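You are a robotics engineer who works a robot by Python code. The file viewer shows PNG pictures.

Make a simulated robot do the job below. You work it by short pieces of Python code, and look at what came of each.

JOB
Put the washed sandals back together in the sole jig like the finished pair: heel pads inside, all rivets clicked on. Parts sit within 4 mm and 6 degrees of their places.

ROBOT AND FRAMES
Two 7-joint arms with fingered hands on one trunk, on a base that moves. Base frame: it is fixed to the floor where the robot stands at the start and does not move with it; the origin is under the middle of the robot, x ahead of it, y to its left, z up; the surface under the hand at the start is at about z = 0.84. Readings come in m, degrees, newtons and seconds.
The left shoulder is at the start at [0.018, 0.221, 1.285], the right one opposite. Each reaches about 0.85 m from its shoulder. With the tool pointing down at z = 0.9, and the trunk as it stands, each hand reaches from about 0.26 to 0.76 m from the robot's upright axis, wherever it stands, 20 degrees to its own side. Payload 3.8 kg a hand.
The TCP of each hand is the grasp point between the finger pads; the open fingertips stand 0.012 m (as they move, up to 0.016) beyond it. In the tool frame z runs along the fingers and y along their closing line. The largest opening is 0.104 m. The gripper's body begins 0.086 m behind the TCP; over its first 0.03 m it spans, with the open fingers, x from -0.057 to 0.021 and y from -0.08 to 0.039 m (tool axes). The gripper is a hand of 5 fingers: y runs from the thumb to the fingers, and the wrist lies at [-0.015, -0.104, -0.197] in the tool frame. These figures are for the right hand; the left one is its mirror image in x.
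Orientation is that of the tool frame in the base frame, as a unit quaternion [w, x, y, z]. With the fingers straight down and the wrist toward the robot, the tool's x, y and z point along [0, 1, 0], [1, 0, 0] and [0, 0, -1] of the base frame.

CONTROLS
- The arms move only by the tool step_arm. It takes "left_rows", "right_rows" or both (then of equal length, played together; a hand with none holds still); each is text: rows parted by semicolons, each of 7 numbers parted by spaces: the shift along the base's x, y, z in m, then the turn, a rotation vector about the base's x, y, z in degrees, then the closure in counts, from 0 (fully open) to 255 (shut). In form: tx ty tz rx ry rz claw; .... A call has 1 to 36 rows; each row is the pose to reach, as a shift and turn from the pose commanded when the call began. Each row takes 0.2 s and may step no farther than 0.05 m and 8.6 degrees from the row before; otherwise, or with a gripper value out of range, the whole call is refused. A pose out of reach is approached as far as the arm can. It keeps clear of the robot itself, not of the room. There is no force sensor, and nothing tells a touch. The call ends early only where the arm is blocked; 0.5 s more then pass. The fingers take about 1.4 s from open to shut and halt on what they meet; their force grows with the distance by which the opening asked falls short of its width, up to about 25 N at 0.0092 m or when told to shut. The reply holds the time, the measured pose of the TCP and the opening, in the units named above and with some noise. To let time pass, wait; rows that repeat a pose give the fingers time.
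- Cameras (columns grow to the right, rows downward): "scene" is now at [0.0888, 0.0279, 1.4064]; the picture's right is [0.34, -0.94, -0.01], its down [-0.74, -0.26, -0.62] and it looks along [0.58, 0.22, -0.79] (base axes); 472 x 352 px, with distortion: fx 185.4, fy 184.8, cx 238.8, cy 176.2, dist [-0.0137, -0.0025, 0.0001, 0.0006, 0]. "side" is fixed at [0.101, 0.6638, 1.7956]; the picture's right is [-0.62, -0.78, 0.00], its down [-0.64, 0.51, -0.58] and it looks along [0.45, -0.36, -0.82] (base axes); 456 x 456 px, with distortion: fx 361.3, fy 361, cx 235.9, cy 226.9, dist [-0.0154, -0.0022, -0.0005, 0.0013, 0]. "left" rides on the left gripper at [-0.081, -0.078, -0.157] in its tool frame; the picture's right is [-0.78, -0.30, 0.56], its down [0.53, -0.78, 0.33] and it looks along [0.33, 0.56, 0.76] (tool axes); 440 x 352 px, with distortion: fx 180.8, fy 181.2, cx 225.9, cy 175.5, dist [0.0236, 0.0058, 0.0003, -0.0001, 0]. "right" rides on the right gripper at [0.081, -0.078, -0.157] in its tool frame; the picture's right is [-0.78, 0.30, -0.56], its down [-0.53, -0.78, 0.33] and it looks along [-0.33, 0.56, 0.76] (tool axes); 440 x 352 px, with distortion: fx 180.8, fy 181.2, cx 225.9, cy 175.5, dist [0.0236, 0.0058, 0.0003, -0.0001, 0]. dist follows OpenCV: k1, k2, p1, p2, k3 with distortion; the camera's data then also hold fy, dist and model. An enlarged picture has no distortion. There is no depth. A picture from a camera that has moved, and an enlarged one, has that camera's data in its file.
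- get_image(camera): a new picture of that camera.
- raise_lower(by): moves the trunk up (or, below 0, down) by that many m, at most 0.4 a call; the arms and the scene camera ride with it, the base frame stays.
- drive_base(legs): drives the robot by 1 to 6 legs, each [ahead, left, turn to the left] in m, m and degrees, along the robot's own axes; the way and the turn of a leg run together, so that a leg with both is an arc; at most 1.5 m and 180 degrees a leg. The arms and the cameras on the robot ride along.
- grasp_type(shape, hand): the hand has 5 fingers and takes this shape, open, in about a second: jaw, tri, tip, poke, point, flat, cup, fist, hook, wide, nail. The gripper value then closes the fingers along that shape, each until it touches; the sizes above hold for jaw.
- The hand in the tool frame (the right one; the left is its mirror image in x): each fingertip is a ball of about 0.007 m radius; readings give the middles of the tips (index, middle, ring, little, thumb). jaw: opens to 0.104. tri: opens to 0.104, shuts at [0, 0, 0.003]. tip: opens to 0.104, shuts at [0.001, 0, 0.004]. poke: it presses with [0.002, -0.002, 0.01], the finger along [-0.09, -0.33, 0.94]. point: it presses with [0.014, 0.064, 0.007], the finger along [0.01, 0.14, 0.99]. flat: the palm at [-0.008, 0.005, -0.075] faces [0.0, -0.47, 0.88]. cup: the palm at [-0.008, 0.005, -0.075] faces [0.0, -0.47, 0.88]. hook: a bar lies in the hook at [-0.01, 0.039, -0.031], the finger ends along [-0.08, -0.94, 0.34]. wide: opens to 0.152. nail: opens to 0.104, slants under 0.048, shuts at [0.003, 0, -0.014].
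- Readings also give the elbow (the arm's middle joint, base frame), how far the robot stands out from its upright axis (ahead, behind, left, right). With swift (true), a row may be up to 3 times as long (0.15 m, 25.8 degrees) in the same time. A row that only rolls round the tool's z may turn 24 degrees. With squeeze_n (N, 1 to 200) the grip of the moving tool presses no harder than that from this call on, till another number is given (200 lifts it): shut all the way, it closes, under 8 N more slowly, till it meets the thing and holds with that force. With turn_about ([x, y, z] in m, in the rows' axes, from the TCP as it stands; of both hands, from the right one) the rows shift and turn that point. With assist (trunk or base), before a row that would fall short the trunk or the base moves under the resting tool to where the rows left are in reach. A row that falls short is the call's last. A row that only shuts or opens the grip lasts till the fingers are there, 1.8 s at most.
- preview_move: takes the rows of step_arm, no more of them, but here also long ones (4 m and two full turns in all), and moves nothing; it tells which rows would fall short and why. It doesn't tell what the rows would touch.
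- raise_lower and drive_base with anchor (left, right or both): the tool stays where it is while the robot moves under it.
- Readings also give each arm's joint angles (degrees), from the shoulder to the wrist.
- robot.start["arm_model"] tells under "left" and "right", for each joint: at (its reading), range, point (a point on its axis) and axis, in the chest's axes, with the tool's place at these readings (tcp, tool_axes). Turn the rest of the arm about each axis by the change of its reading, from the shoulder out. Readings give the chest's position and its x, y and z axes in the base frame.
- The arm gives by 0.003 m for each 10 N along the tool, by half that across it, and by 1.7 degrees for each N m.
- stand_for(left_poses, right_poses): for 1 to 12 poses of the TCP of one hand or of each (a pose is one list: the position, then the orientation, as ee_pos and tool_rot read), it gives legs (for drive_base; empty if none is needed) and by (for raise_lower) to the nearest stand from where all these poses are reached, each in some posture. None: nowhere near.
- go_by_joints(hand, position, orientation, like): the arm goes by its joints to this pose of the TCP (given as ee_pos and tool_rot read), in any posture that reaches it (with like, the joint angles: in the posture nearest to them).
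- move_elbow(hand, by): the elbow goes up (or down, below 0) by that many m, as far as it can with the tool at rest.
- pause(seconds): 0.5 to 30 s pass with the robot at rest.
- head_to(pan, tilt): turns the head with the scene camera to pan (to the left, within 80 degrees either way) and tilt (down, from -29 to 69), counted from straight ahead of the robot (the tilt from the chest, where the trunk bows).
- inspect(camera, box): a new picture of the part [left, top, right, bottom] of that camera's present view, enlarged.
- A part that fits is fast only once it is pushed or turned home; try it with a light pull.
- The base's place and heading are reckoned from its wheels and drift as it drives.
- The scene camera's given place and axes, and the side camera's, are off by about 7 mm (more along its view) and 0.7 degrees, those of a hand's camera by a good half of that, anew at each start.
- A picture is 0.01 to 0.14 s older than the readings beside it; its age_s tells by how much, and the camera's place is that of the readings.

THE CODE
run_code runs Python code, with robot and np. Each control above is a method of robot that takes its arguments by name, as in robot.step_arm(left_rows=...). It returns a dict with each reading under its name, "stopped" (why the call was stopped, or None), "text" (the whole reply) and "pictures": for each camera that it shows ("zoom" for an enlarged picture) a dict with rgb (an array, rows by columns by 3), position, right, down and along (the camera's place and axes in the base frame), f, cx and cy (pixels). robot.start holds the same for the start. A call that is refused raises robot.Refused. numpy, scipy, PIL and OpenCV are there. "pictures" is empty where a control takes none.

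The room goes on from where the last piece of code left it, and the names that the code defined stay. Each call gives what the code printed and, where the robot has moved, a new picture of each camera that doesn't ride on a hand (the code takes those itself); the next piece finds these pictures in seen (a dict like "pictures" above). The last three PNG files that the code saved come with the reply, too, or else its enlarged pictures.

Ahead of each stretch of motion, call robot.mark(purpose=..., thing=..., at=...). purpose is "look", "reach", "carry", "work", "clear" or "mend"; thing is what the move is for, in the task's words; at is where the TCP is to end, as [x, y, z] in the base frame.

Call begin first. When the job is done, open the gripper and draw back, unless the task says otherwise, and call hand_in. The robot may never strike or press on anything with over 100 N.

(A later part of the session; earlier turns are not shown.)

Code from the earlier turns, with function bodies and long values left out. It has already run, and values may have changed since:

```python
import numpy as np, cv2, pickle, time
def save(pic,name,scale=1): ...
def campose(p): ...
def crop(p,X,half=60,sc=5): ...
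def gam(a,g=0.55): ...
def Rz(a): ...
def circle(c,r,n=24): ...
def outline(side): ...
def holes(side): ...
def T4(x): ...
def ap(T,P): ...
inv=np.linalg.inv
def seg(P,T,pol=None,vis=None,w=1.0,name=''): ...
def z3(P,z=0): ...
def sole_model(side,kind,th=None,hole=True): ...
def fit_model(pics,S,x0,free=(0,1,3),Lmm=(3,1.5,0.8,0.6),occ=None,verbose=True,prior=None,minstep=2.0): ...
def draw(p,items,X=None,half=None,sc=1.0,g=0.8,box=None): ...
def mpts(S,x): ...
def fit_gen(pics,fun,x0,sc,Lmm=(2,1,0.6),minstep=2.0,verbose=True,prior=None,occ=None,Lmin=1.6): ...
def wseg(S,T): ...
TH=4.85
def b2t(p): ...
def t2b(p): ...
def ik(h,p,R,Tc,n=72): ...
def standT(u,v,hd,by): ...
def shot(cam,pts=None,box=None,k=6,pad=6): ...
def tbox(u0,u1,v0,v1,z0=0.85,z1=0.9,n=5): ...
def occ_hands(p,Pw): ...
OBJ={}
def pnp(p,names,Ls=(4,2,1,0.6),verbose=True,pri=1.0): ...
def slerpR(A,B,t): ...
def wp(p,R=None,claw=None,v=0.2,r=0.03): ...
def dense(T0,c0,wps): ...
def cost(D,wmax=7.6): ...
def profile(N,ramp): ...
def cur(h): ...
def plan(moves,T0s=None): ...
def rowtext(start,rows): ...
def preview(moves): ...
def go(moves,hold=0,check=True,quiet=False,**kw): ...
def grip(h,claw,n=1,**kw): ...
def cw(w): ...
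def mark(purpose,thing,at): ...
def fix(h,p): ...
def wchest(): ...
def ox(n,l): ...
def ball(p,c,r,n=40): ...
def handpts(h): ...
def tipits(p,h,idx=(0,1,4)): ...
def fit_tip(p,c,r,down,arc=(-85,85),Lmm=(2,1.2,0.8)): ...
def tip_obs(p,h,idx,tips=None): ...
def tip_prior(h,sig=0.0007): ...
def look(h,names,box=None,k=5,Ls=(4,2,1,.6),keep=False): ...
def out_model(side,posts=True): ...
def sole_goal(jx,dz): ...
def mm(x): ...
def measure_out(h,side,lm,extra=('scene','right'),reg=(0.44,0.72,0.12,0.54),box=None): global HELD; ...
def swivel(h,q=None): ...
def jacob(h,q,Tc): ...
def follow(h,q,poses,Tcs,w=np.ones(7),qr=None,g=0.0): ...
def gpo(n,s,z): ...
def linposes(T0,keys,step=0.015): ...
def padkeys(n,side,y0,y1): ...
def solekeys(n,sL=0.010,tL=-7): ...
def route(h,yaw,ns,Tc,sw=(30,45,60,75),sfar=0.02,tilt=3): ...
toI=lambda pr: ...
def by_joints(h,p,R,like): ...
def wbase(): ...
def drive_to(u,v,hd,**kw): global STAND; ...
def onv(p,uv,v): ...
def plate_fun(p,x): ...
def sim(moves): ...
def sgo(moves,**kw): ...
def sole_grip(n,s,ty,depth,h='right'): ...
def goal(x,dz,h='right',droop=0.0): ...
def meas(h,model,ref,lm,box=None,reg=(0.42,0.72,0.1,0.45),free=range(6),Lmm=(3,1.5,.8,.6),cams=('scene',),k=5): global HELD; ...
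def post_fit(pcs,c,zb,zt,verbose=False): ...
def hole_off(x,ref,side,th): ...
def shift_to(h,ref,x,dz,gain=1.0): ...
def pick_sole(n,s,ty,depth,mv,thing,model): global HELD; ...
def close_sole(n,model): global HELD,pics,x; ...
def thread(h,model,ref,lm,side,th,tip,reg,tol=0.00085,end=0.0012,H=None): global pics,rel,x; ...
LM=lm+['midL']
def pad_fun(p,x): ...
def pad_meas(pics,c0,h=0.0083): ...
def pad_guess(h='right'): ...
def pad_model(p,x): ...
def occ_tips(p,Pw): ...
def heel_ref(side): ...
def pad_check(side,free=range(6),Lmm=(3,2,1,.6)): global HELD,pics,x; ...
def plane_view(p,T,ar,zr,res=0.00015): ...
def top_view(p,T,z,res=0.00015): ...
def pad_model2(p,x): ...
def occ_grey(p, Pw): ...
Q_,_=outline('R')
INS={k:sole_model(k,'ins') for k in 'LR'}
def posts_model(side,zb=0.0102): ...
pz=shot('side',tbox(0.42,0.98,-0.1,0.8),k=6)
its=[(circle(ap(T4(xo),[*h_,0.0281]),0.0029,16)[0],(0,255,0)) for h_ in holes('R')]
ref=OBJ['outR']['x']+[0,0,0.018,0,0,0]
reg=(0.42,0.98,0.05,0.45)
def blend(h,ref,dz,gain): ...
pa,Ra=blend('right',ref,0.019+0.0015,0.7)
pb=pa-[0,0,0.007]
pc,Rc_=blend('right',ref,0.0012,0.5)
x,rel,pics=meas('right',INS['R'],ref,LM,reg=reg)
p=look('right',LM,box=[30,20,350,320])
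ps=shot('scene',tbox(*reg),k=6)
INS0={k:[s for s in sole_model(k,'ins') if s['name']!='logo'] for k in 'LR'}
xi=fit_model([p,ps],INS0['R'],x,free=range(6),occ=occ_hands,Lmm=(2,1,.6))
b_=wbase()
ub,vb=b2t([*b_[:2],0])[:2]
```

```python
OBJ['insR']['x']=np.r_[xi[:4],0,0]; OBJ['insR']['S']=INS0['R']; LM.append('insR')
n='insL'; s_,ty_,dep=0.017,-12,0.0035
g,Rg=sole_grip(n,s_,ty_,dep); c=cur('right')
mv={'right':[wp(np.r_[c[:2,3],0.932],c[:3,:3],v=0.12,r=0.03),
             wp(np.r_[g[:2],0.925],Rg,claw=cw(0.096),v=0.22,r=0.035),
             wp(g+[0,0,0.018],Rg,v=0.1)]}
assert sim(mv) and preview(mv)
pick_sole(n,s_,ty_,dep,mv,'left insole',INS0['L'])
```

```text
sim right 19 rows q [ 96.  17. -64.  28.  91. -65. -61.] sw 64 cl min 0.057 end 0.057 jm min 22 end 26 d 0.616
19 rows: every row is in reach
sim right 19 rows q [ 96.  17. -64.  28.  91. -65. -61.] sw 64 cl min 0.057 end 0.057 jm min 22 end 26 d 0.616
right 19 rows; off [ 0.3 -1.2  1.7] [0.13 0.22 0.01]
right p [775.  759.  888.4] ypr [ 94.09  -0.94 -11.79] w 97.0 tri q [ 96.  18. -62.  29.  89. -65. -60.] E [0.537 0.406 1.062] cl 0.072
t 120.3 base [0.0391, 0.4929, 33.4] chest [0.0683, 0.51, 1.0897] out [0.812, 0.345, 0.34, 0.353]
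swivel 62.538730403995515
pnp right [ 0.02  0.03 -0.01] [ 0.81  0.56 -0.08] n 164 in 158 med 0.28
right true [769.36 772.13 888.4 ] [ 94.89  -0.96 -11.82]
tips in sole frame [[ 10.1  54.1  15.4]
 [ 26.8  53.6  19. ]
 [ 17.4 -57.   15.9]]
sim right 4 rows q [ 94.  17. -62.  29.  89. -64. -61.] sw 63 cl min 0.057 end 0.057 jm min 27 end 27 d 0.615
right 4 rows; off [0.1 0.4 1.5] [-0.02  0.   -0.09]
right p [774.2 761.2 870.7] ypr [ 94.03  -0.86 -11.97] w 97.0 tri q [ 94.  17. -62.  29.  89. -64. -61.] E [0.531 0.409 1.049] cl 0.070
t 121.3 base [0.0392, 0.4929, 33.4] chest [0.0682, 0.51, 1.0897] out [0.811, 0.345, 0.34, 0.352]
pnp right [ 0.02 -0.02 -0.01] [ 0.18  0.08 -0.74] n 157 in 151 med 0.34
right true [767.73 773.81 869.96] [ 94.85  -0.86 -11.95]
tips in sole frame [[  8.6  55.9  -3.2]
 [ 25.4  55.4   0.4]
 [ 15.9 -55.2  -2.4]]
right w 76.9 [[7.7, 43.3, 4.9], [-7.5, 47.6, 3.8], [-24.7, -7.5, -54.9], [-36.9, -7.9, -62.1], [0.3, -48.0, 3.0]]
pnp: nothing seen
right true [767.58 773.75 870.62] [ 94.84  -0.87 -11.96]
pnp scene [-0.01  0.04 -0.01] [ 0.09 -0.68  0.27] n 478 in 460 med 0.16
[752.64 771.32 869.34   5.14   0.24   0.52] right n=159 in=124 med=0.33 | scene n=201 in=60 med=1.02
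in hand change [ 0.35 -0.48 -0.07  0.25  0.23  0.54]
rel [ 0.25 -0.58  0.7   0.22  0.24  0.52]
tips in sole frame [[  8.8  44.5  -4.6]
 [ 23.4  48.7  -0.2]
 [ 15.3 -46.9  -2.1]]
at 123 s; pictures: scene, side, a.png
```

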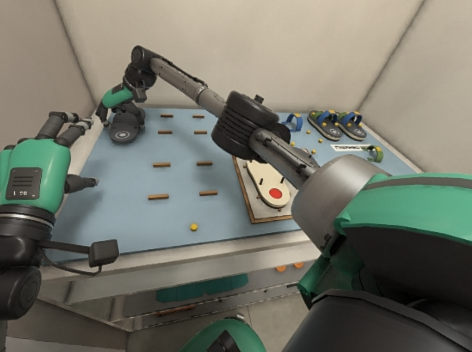

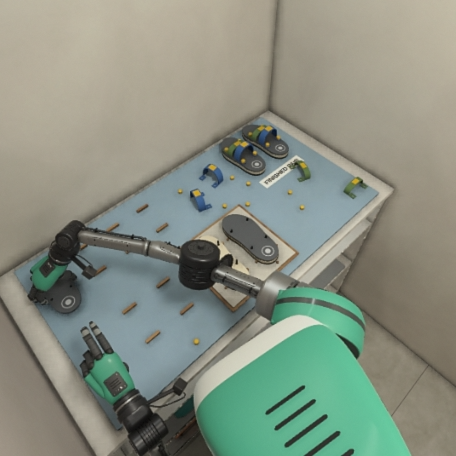

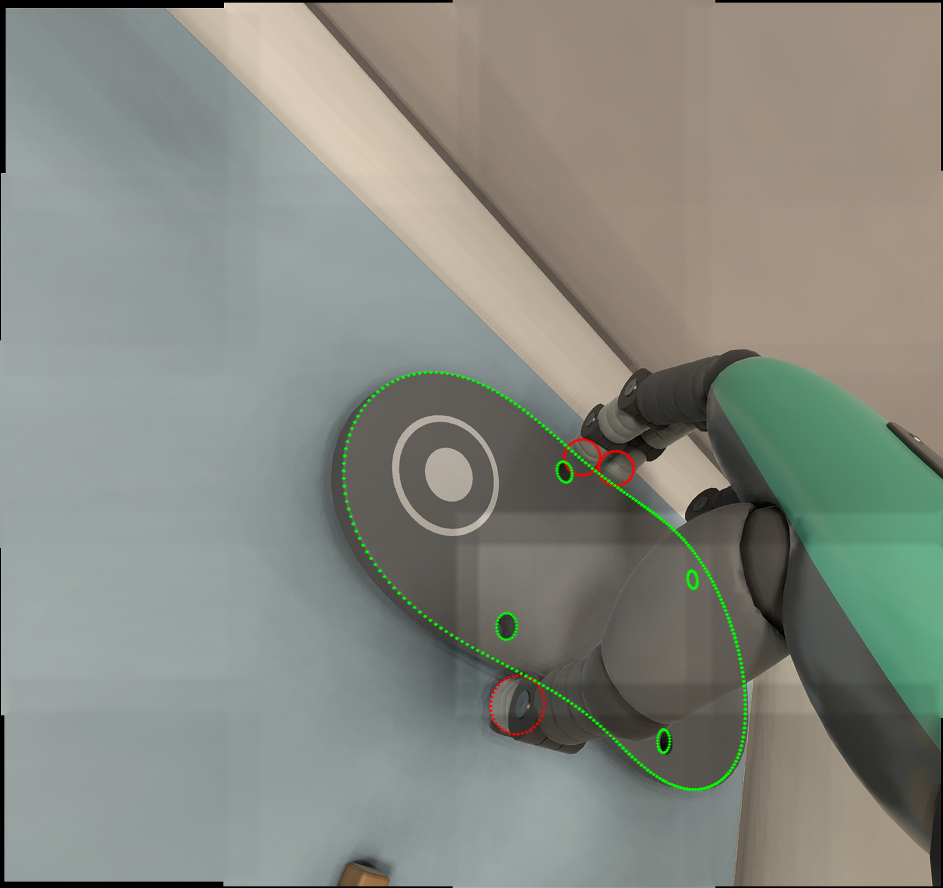

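```python
ref=OBJ['outL']['x']+[0,0,0.018,0,0,0]
mark('carry','left insole',goal(ref,0)[:3,3])
c=cur('right'); sgo({'right':[wp(c[:3,3]+t2b([-0.004,-0.004,0.02]),c[:3,:3],v=0.07)]},squeeze_n=22)
x,rel,pics=meas('right',INS0['L'],OBJ['insL']['x'],LM,reg=(0.42,0.98,0.2,0.8))
print('tips in sole frame',(ap(inv(T4(x)),handpts('right'))*1000).round(1)[[0,1,4]])
save(np.hstack([draw(pics[0],[(mpts(INS0['L'],x),(0,255,0))],X=x[:3],half=400,sc=0.9),draw(pics[1],[(mpts(INS0['L'],x),(0,255,0))],X=ap(T4(x),[0.035,0,0]),half=160,sc=2.25)]),'a.png')
```

```text
sim right 3 rows q [ 94.  21. -62.  35.  88. -65. -57.] sw 63 cl min 0.058 end 0.061 jm min 29 end 33 d 0.609
right 3 rows; off [-0.4 -0.1 -1.6] [-0.04 -0.07  0.08]
right p [770.  756.9 889. ] ypr [ 94.13  -0.82 -12.03] w 75.8 tri q [ 95.  21. -66.  36.  91. -64. -57.] E [0.537 0.392 1.056] cl 0.075
t 123.7 base [0.0391, 0.4929, 33.4] chest [0.0683, 0.5101, 1.0898] out [0.804, 0.345, 0.34, 0.371]
pnp: nothing seen
right true [763.48 769.34 888.99] [ 94.92  -0.82 -12.03]
pnp scene [-0.    0.02 -0.01] [-0.04 -0.73  0.39] n 449 in 435 med 0.17
[748.52 768.9  887.85   4.93  -0.01  -1.31] right n=156 in=124 med=0.29 | scene n=192 in=169 med=0.27
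in hand change [ 0.15  2.01  0.15 -0.29 -0.2  -1.76]
rel [-4.06 -2.64 19.21  0.   -0.01 -1.31]
tips in sole frame [[  7.6  43.8  -3.8]
 [ 23.   46.8  -0.8]
 [ 15.4 -45.6  -2.8]]
at 124 s; pictures: scene, side, a.png
```

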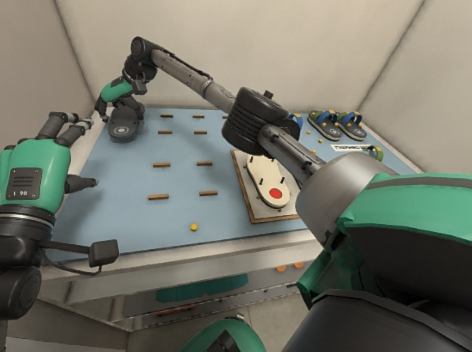

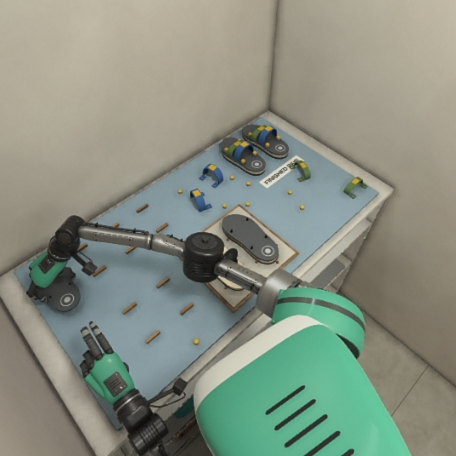

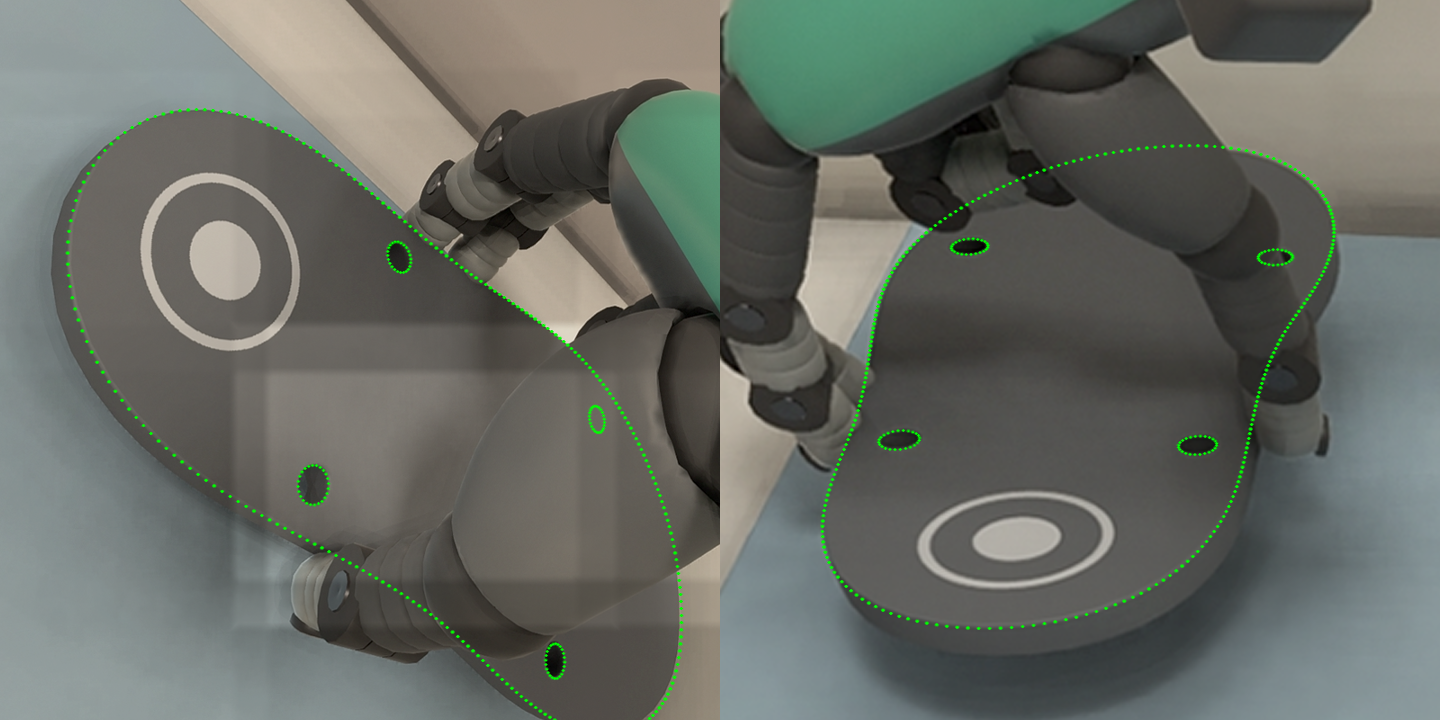

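```python
LM.remove('midL')
Tg=goal(ref,0.019+0.0075); c=cur('right')
mv={'right':[wp(np.r_[c[:2,3]+t2b([-0.02,-0.03,0])[:2],0.93],c[:3,:3],v=0.12,r=0.03),
             wp(np.r_[Tg[:2,3],0.932],Tg[:3,:3],v=0.2,r=0.02),
             wp(Tg[:3,3],Tg[:3,:3],v=0.05)]}
sgo(mv)
reg=(0.42,0.98,-0.1,0.5)
x,rel,pics=meas('right',INS0['L'],ref,LM,reg=reg); hole_off(x,ref,'L',0.008)
save(np.hstack([draw(pics[0],[(mpts(INS0['L'],x),(0,255,0))],X=x[:3],half=400,sc=0.9),draw(pics[1],[(mpts(INS0['L'],x),(0,255,0))],X=ap(T4(x),[0.035,0,0]),half=200,sc=1.8)]),'a.png')
```

```text
sim right 18 rows q [ 84. 127. -74. 131. 130. -57. -70.] sw 90 cl min 0.063 end 0.169 jm min 13 end 13 d 0.315
right 18 rows; off [-1.8 -1.3 -2.6] [ 0.13 -0.09 -0.26]
right p [529.3 347.3 909.3] ypr [ 93.94  -0.96 -10.81] w 74.1 tri q [ 86. 126. -76. 131. 128. -57. -69.] E [0.244 0.037 1.134] cl 0.168
t 127.6 base [0.0392, 0.4929, 33.4] chest [0.0671, 0.5089, 1.0922] out [0.56, 0.345, 0.34, 0.531]
pnp right [ 0.07  0.07 -0.01] [0.68 0.97 0.91] n 106 in 64 med 0.55
right true [529.21 357.7  910.43] [ 94.77  -1.04 -10.85]
pnp scene [-0.01  0.04 -0.01] [ 0.3  -0.64 -0.11] n 437 in 432 med 0.18
[514.18 357.5  909.51   3.97   0.31   1.23] right n=153 in=144 med=0.21 | scene n=228 in=221 med=0.17
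in hand change [-0.02  0.2  -0.09 -0.84  0.11  1.37]
rel [-1.16  0.25 24.87 -1.06  0.31  1.23]
holes off [[-0.79, 0.29], [-1.88, 0.3], [-0.77, -1.29], [-2.01, -1.28]] height [25.  24.7 23.2 22.8]
at 128 s; pictures: scene, side, a.png
```

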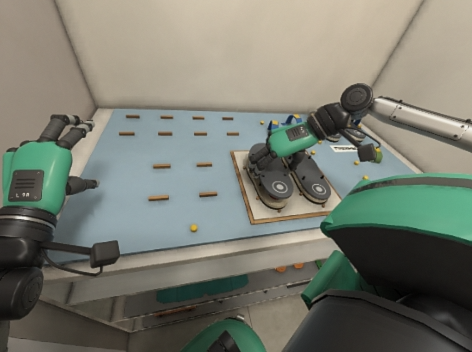

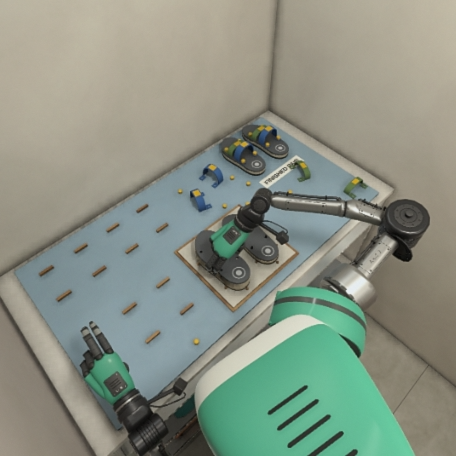

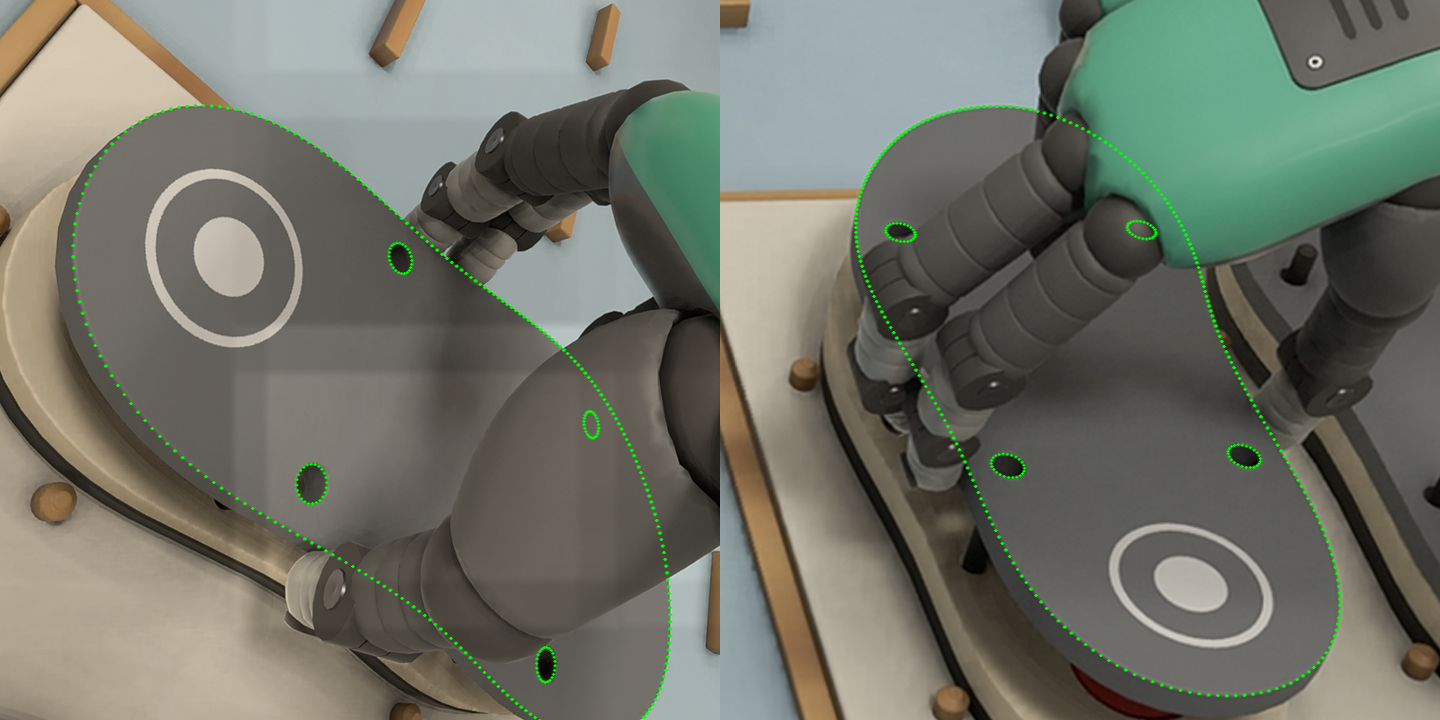

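```python
pa,Ra=blend('right',ref,0.019+0.003,0.85)
go({'right':[wp(pa,Ra,v=0.015)]})
x,rel,pics=meas('right',INS0['L'],ref,LM,reg=reg); o_=hole_off(x,ref,'L',0.008)
save(np.hstack([draw(pics[0],[(mpts(INS0['L'],x),(0,255,0))],X=x[:3],half=400,sc=0.9),draw(pics[1],[(mpts(INS0['L'],x),(0,255,0))],X=ap(T4(x),[0.035,0,0]),half=200,sc=1.8)]),'a.png')
```

```text
right 2 rows; off [-0.   0.6  1.3] [-0.02  0.06 -0.09]
right p [530.3 348.  908.1] ypr [ 94.79  -0.67 -11.79] w 74.1 tri q [ 86. 126. -76. 131. 128. -57. -70.] E [0.244 0.037 1.134] cl 0.167
t 128.4 base [0.0391, 0.4929, 33.4] chest [0.0672, 0.509, 1.0922] out [0.56, 0.345, 0.34, 0.531]
pnp right [ 0.03  0.04 -0.03] [1.31 0.2  0.8 ] n 110 in 64 med 0.50
right true [530.81 357.47 909.04] [ 95.61  -0.7  -11.83]
pnp scene [-0.    0.04 -0.01] [ 0.21 -0.69  0.  ] n 444 in 439 med 0.19
[515.83 357.01 907.95   4.76  -0.01   0.27] right n=154 in=140 med=0.21 | scene n=233 in=226 med=0.25
in hand change [ 0.02 -0.04  0.09 -0.01  0.01  0.03]
rel [ 0.44 -0.38 23.31 -0.27 -0.01  0.27]
holes off [[0.54, -0.38], [0.26, -0.38], [0.55, -0.78], [0.23, -0.78]] height [23.3 23.3 22.9 22.9]
at 128 s; pictures: scene, side, a.png
```

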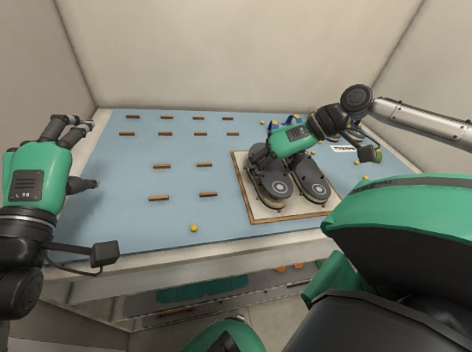

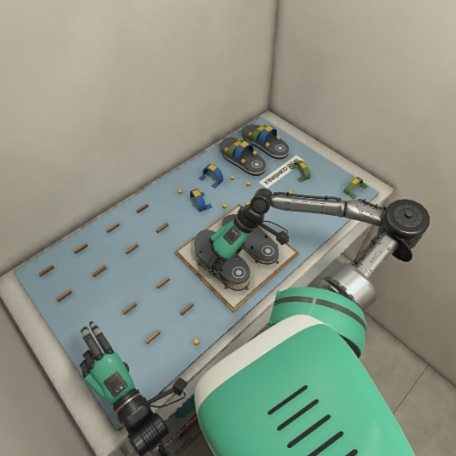

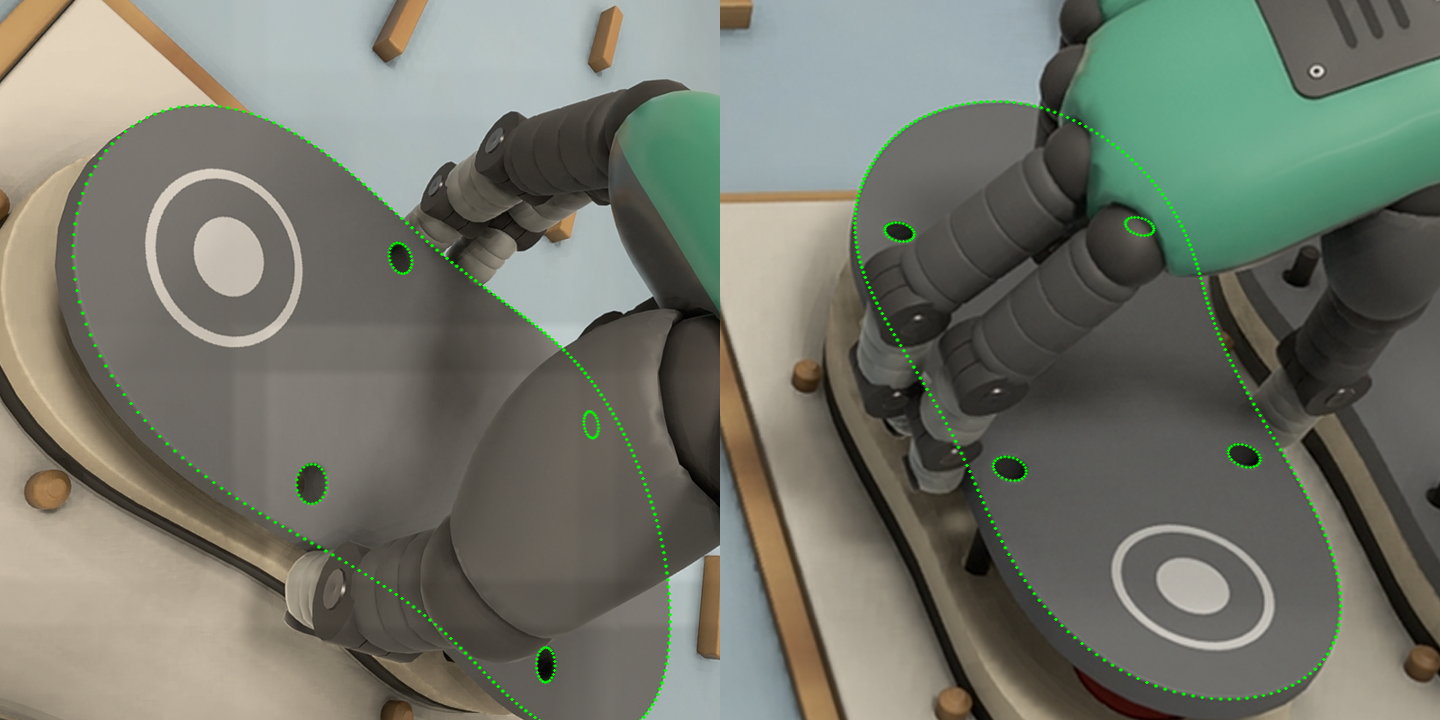

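```python
pa,Ra=blend('right',ref,0.019+0.0015,0.8); pb=pa-[0,0,0.0065]
go({'right':[wp(pa,Ra,v=0.015,r=0.0005),wp(pb,Ra,v=0.015)]})
x,rel,pics=meas('right',INS0['L'],ref,LM,reg=reg); o_=hole_off(x,ref,'L',0.008)
save(np.hstack([draw(pics[0],[(mpts(INS0['L'],x),(0,255,0))],X=x[:3],half=400,sc=0.9),draw(pics[1],[(mpts(INS0['L'],x),(0,255,0))],X=ap(T4(x),[0.035,0,0]),half=200,sc=1.8)]),'a.png')
```

```text
right 6 rows; off [0.9 1.  1.7] [ 0.02 -0.2   0.2 ]
right p [530.8 349.3 900.5] ypr [ 95.2   -0.67 -12.21] w 74.3 tri q [ 86. 126. -77. 131. 127. -55. -71.] E [0.244 0.037 1.134] cl 0.159
t 129.8 base [0.0391, 0.4929, 33.4] chest [0.067, 0.5088, 1.0922] out [0.56, 0.345, 0.34, 0.531]
pnp right [0.04 0.03 0.02] [ 0.74 -0.42  0.81] n 107 in 72 med 0.56
right true [530.7  358.22 901.44] [ 96.    -0.73 -12.21]
pnp scene [-0.01  0.04 -0.  ] [ 0.2  -0.66  0.07] n 447 in 437 med 0.19
[516.16 357.69 899.96   5.51  -0.12  -1.54] right n=156 in=138 med=0.21 | scene n=229 in=227 med=0.15
in hand change [ 0.43 -0.02 -0.28  0.36 -0.15 -1.43]
rel [ 0.82  0.27 15.32  0.48 -0.12 -1.54]
holes off [[0.79, 0.25], [1.28, 0.25], [0.73, 0.98], [1.29, 0.98]] height [15.3 15.4 17.6 17.7]
at 130 s; pictures: scene, side, a.png
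```

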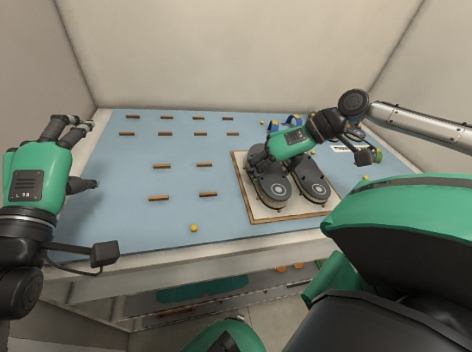

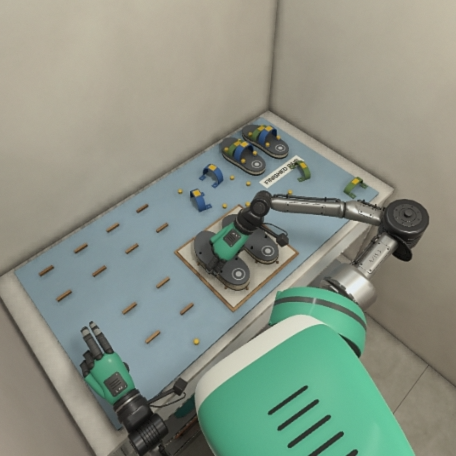

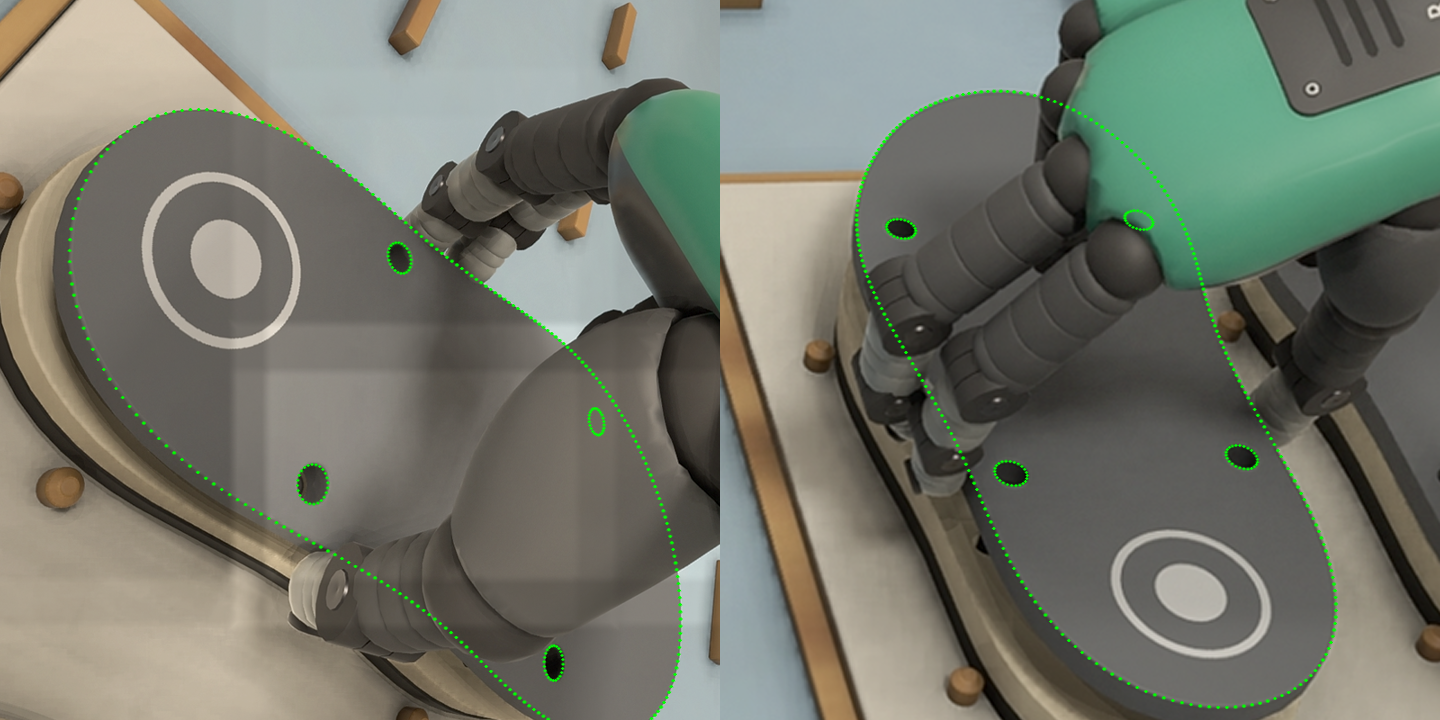

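```python
c=cur('right'); d=ap(T4(ref),[0.017,0,0])-ap(T4(x),[0.017,0,0]); print(d*1000)
go({'right':[wp(c[:3,3]+[d[0]*0.9,d[1]*0.9,-0.0005],Rz(-0.45)@c[:3,:3],v=0.015)]})
x,rel,pics=meas('right',INS0['L'],ref,LM,reg=reg); o_=hole_off(x,ref,'L',0.008)
save(np.hstack([draw(pics[0],[(mpts(INS0['L'],x),(0,255,0))],X=x[:3],half=400,sc=0.9),draw(pics[1],[(mpts(INS0['L'],x),(0,255,0))],X=ap(T4(x),[0.035,0,0]),half=200,sc=1.8)]),'a.png')
```

```text
[ -0.7728  -0.4823 -15.7806]
right 2 rows; off [-0.8 -0.9  0.4] [-0.1  -0.06 -0.06]
right p [529.3 348.  900.5] ypr [ 94.7   -0.56 -12.26] w 74.3 tri q [ 86. 127. -77. 132. 127. -55. -71.] E [0.243 0.032 1.135] cl 0.158
t 130.4 base [0.0392, 0.4929, 33.4] chest [0.0673, 0.5089, 1.0922] out [0.56, 0.345, 0.34, 0.53]
pnp right [ 0.07  0.04 -0.02] [ 1.55  0.95 -0.04] n 102 in 58 med 0.62
right true [530.05 358.37 900.59] [ 95.53  -0.63 -12.29]
pnp scene [-0.01  0.04  0.  ] [ 0.28 -0.67  0.06] n 436 in 427 med 0.20
[515.65 357.93 899.08   5.16  -0.22  -1.95] right n=154 in=134 med=0.27 | scene n=231 in=227 med=0.21
in hand change [ 0.14 -0.04 -0.02  0.12  0.01 -0.34]
rel [ 0.34  0.55 14.44  0.13 -0.22 -1.95]
holes off [[0.55, 0.52], [0.67, 0.52], [0.49, 0.72], [0.64, 0.72]] height [14.3 14.6 17.2 17.5]
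at 130 s; pictures: scene, side, a.png
```

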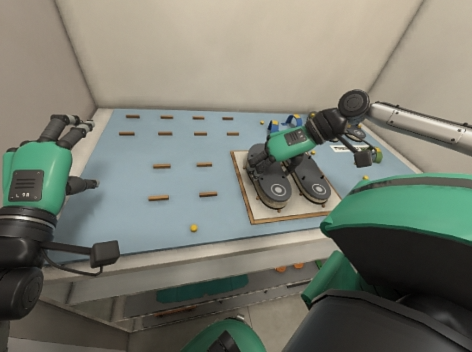

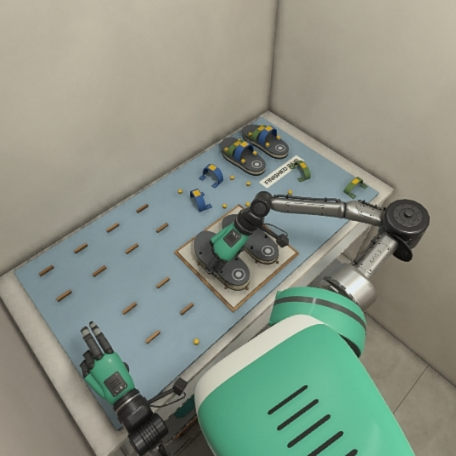

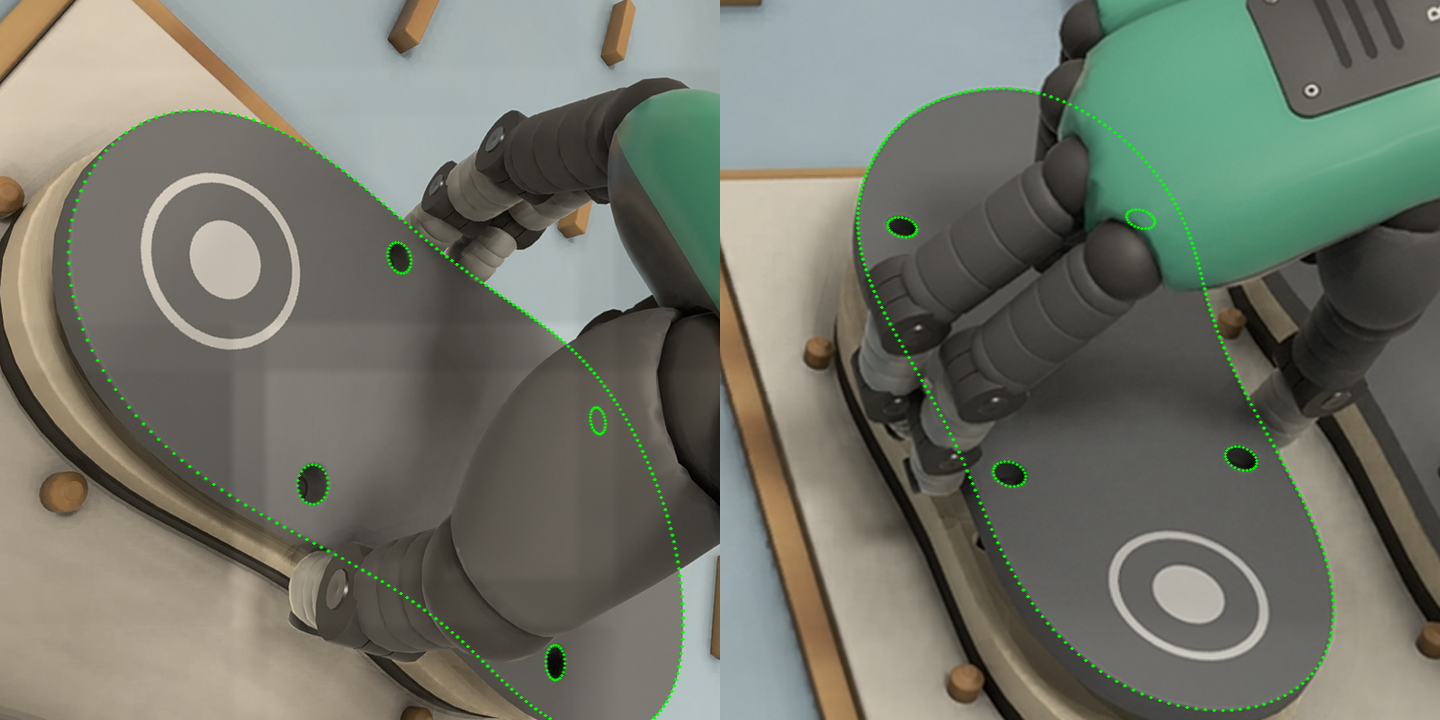

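```python
from matplotlib.path import Path as MPath
def occ_sole(side,T,zs=(0,-0.004,-0.008),grow=1.02):
    Q,_=outline(side); c0=np.array([0.036,0]); P=MPath((Q-c0)*[1.012,1.03]+c0); Ti=inv(T)
    def f(p,Pw):
        C=ap(Ti,campose(p)[1]); X=ap(Ti,Pw); m=np.zeros(len(X),bool)
        for z in zs:
            t=(z-C[2])/(X[:,2]-C[2]); Y=C+(X-C)*t[:,None]; m|=(t>0)&(t<0.999)&P.contains_points(Y[:,:2])
        return m
    return f
def occ_any(*fs): return lambda p,Pw: np.any([f(p,Pw) for f in fs],0)
pz=shot('side',tbox(0.42,0.98,-0.1,0.8),k=6); pnp(pz,LM)
oc=occ_any(occ_hands,occ_sole('L',T4(x)))
Q_,T_=outline('L')
Sbot=[seg(z3(Q_,-0.008),z3(T_),[1,1,1],'front',1,name='bot')]
xo_=fit_model(pics+[pz],Sbot,OBJ['outL']['x'],occ=oc,Lmm=(1.5,1,.6)); print(mm(xo_-OBJ['outL']['x']))
Smid=[seg(z3(Q_,-0.0095),z3(T_),[-1,-1,-1],'front',1,name='bot')]
xm_=fit_model(pics+[pz],Smid,OBJ['midL']['x'],occ=oc,Lmm=(1.5,1,.6)); print(mm(xm_-OBJ['midL']['x']))
xz=fit_model([pz],INS0['L'],x,free=(0,1,3),occ=occ_hands,Lmm=(1.5,1,.6)); print(mm(xz-x))
its=[(mpts(Sbot,xo_),(0,255,0)),(mpts(Smid,xm_),(255,0,0))]
save(np.hstack([draw(pics[0],its,X=x[:3],half=400,sc=0.9),draw(pics[1],its,X=ap(T4(x),[0.035,0,0]),half=200,sc=1.8)]),'a.png')
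its=[(circle(ox('outL',[*h_,0.029]),0.0029,12)[0],(255,0,0)) for h_ in holes('L')]
save(np.hstack([draw(pz,its,X=ap(T4(x),[0.035,0,0]),half=170,sc=3),]),'b.png')
Hf=ap(T4(x),z3(holes('L'),-0.004))
save(np.hstack([gam(crop(pz,h_,20,8),0.45) for h_ in Hf]+[gam(crop(pics[0],Hf[i],40,4),0.45) for i in(1,3)]),'c.png')
```

```text
Traceback (most recent call last):
  File "code114", line 1, in <module>
    from matplotlib.path import Path as MPath
ModuleNotFoundError: No module named 'matplotlib'
at 130 s; pictures: none, as the robot has not moved
```

```python
def occ_sole(side,T,zs=(0,-0.004,-0.008)):
    Q,_=outline(side); P=(Q*1000).astype(np.float32); Ti=inv(T)
    def f(p,Pw):
        C=ap(Ti,campose(p)[1]); X=ap(Ti,Pw); m=np.zeros(len(X),bool)
        for z in zs:
            t=(z-C[2])/(X[:,2]-C[2]); Y=C+(X-C)*t[:,None]
            m|=(t>0)&(t<0.999)&np.array([cv2.pointPolygonTest(P,(float(y[0]*1000),float(y[1]*1000)),True)>-1.5 for y in Y])
        return m
    return f
def occ_any(*fs): return lambda p,Pw: np.any([f(p,Pw) for f in fs],0)
pz=shot('side',tbox(0.42,0.98,-0.1,0.8),k=6); pnp(pz,LM)
oc=occ_any(occ_hands,occ_sole('L',T4(x)))
Q_,T_=outline('L')
Sbot=[seg(z3(Q_,-0.008),z3(T_),[1,1,1],'front',1,name='bot')]
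xo_=fit_model(pics+[pz],Sbot,OBJ['outL']['x'],occ=oc,Lmm=(1.5,1,.6)); print(mm(xo_-OBJ['outL']['x']))
Smid=[seg(z3(Q_,-0.0095),z3(T_),[-1,-1,-1],'front',1,name='bot')]
xm_=fit_model(pics+[pz],Smid,OBJ['midL']['x'],occ=oc,Lmm=(1.5,1,.6)); print(mm(xm_-OBJ['midL']['x']))
xz=fit_model([pz],INS0['L'],x,free=(0,1,3),occ=occ_hands,Lmm=(1.5,1,.6)); print(mm(xz-x))
its=[(mpts(Sbot,xo_),(0,255,0)),(mpts(Smid,xm_),(255,0,0))]
save(np.hstack([draw(pics[0],its,X=x[:3],half=400,sc=0.9),draw(pics[1],its,X=ap(T4(x),[0.035,0,0]),half=200,sc=1.8)]),'a.png')
its=[(circle(ox('outL',[*h_,0.029]),0.0029,12)[0],(255,0,0)) for h_ in holes('L')]
save(np.hstack([draw(pz,its,X=ap(T4(x),[0.035,0,0]),half=170,sc=3),]),'b.png')
Hf=ap(T4(x),z3(holes('L'),-0.004))
save(np.hstack([gam(crop(pz,h_,20,8),0.45) for h_ in Hf]+[gam(crop(pics[0],Hf[i],40,4),0.45) for i in(1,3)]),'c.png')
```

```text
pnp side [-0.   -0.01  0.01] [-0.11 -0.06  0.02] n 562 in 560 med 0.13
[516.24 357.03 866.64   4.94   0.     0.  ] right n=57 in=10 med=1.54 | scene n=101 in=98 med=0.24 | side n=86 in=79 med=0.13
[ 0.88 -0.32  0.   -0.09  0.    0.  ]
[515.03 357.79 876.52   4.97   0.     0.  ] right n=56 in=54 med=0.27 | scene n=101 in=101 med=0.09 | side n=81 in=80 med=0.16
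[0.11 0.09 0.   0.03 0.   0.  ]
[515.72 357.86 899.08   5.36  -0.22  -1.95] side n=229 in=226 med=0.20
[ 0.07 -0.07  0.    0.2   0.    0.  ]
at 130 s; pictures: a.png, b.png, c.png
```

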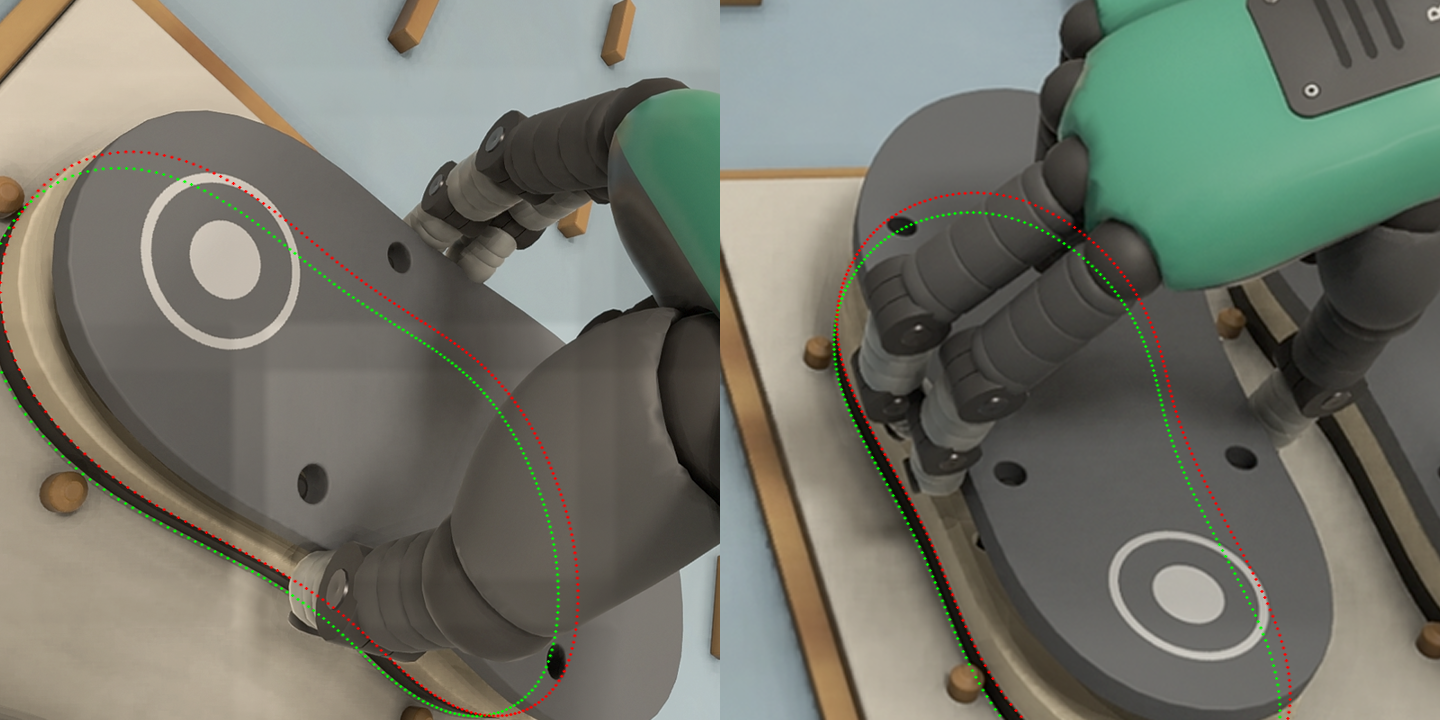

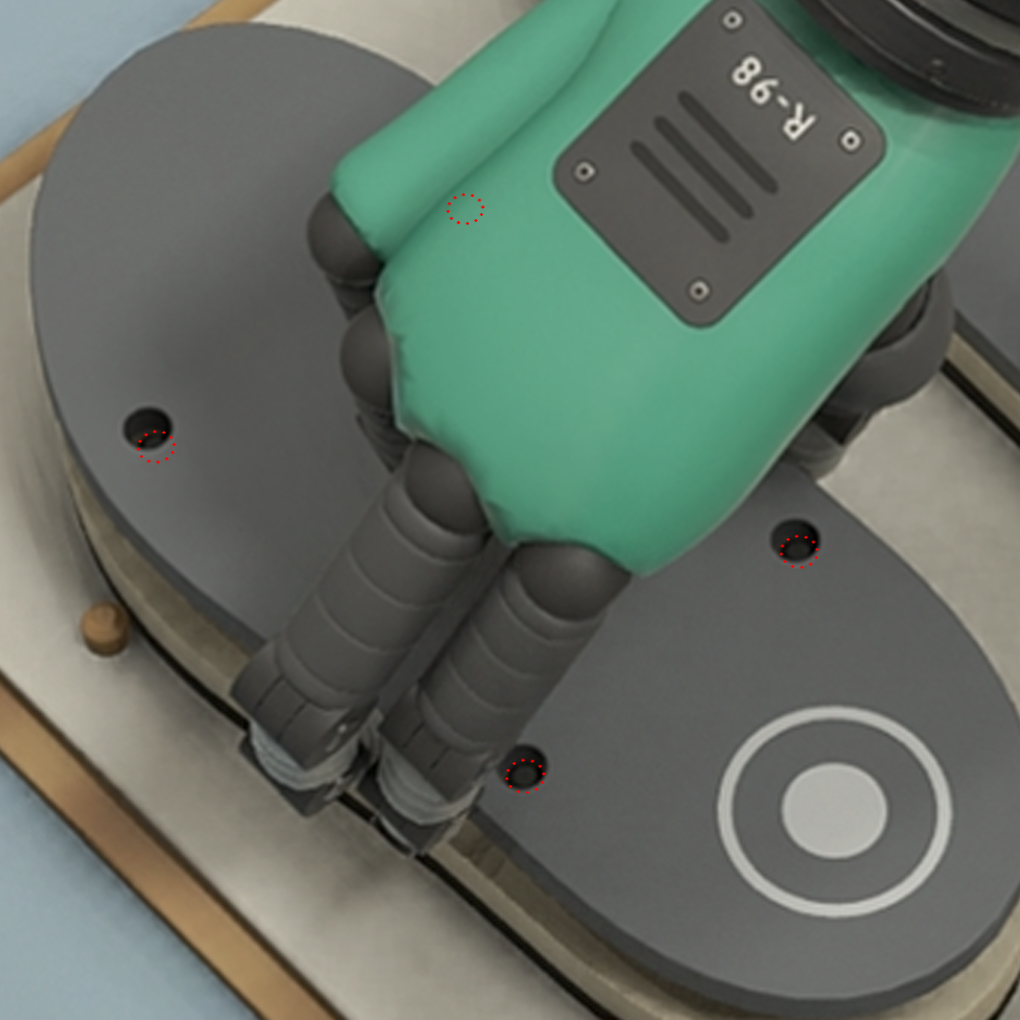

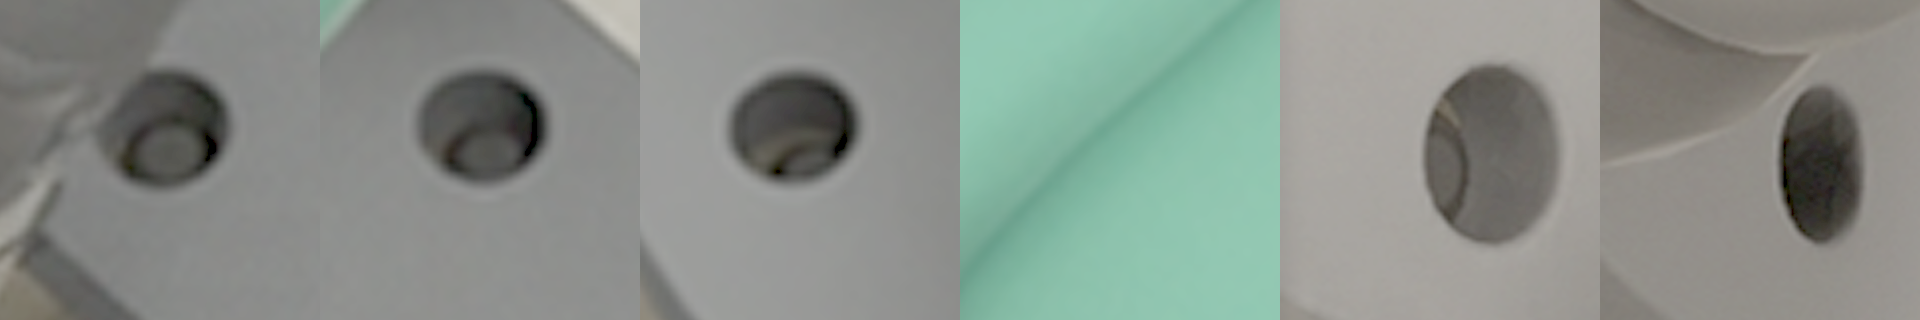

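```python
c=cur('right')
go({'right':[wp(c[:3,3]+[-0.0005,-0.0006,0.0],Rz(-0.5)@c[:3,:3],v=0.015)]})
x,rel,pics=meas('right',INS0['L'],ref,LM,reg=reg,cams=('scene','side')); o_=hole_off(x,ref,'L',0.008)
pz=pics[2]; Hf=ap(T4(x),z3(holes('L'),-0.004))
save(np.hstack([gam(crop(pz,h_,20,8),0.45) for h_ in Hf]+[gam(crop(pics[0],Hf[i],40,4),0.45) for i in(1,3)]),'c.png')
```

```text
right 2 rows; off [ 0.8  0.4 -0. ] [-0.02 -0.11  0.55]
right p [529.6 347.9 900.5] ypr [ 94.75  -0.53 -12.37] w 74.3 tri q [ 86. 127. -77. 132. 127. -55. -71.] E [0.242 0.04  1.134] cl 0.158
t 131.0 base [0.0392, 0.4929, 33.4] chest [0.0672, 0.5089, 1.0922] out [0.56, 0.345, 0.34, 0.53]
pnp right [0.05 0.   0.04] [ 0.62  0.76 -0.6 ] n 104 in 59 med 0.56
right true [529.34 357.91 899.88] [ 95.55  -0.58 -12.34]
pnp scene [-0.    0.04 -0.  ] [ 0.22 -0.63  0.05] n 430 in 423 med 0.19
pnp side [-0.   -0.01  0.01] [-0.1  -0.1  -0.01] n 559 in 558 med 0.12
[515.12 357.38 898.96   5.2   -0.18   0.06] right n=156 in=113 med=0.39 | scene n=235 in=229 med=0.26 | side n=231 in=229 med=0.22
in hand change [ 0.19 -0.11  0.61  0.04  0.08  2.06]
rel [-0.24  0.05 14.32  0.17 -0.18  0.06]
holes off [[-0.34, 0.03], [-0.16, 0.03], [-0.34, 0.29], [-0.14, 0.29]] height [14.2 14.4 14.1 14.3]
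at 131 s; pictures: scene, side, c.png
```

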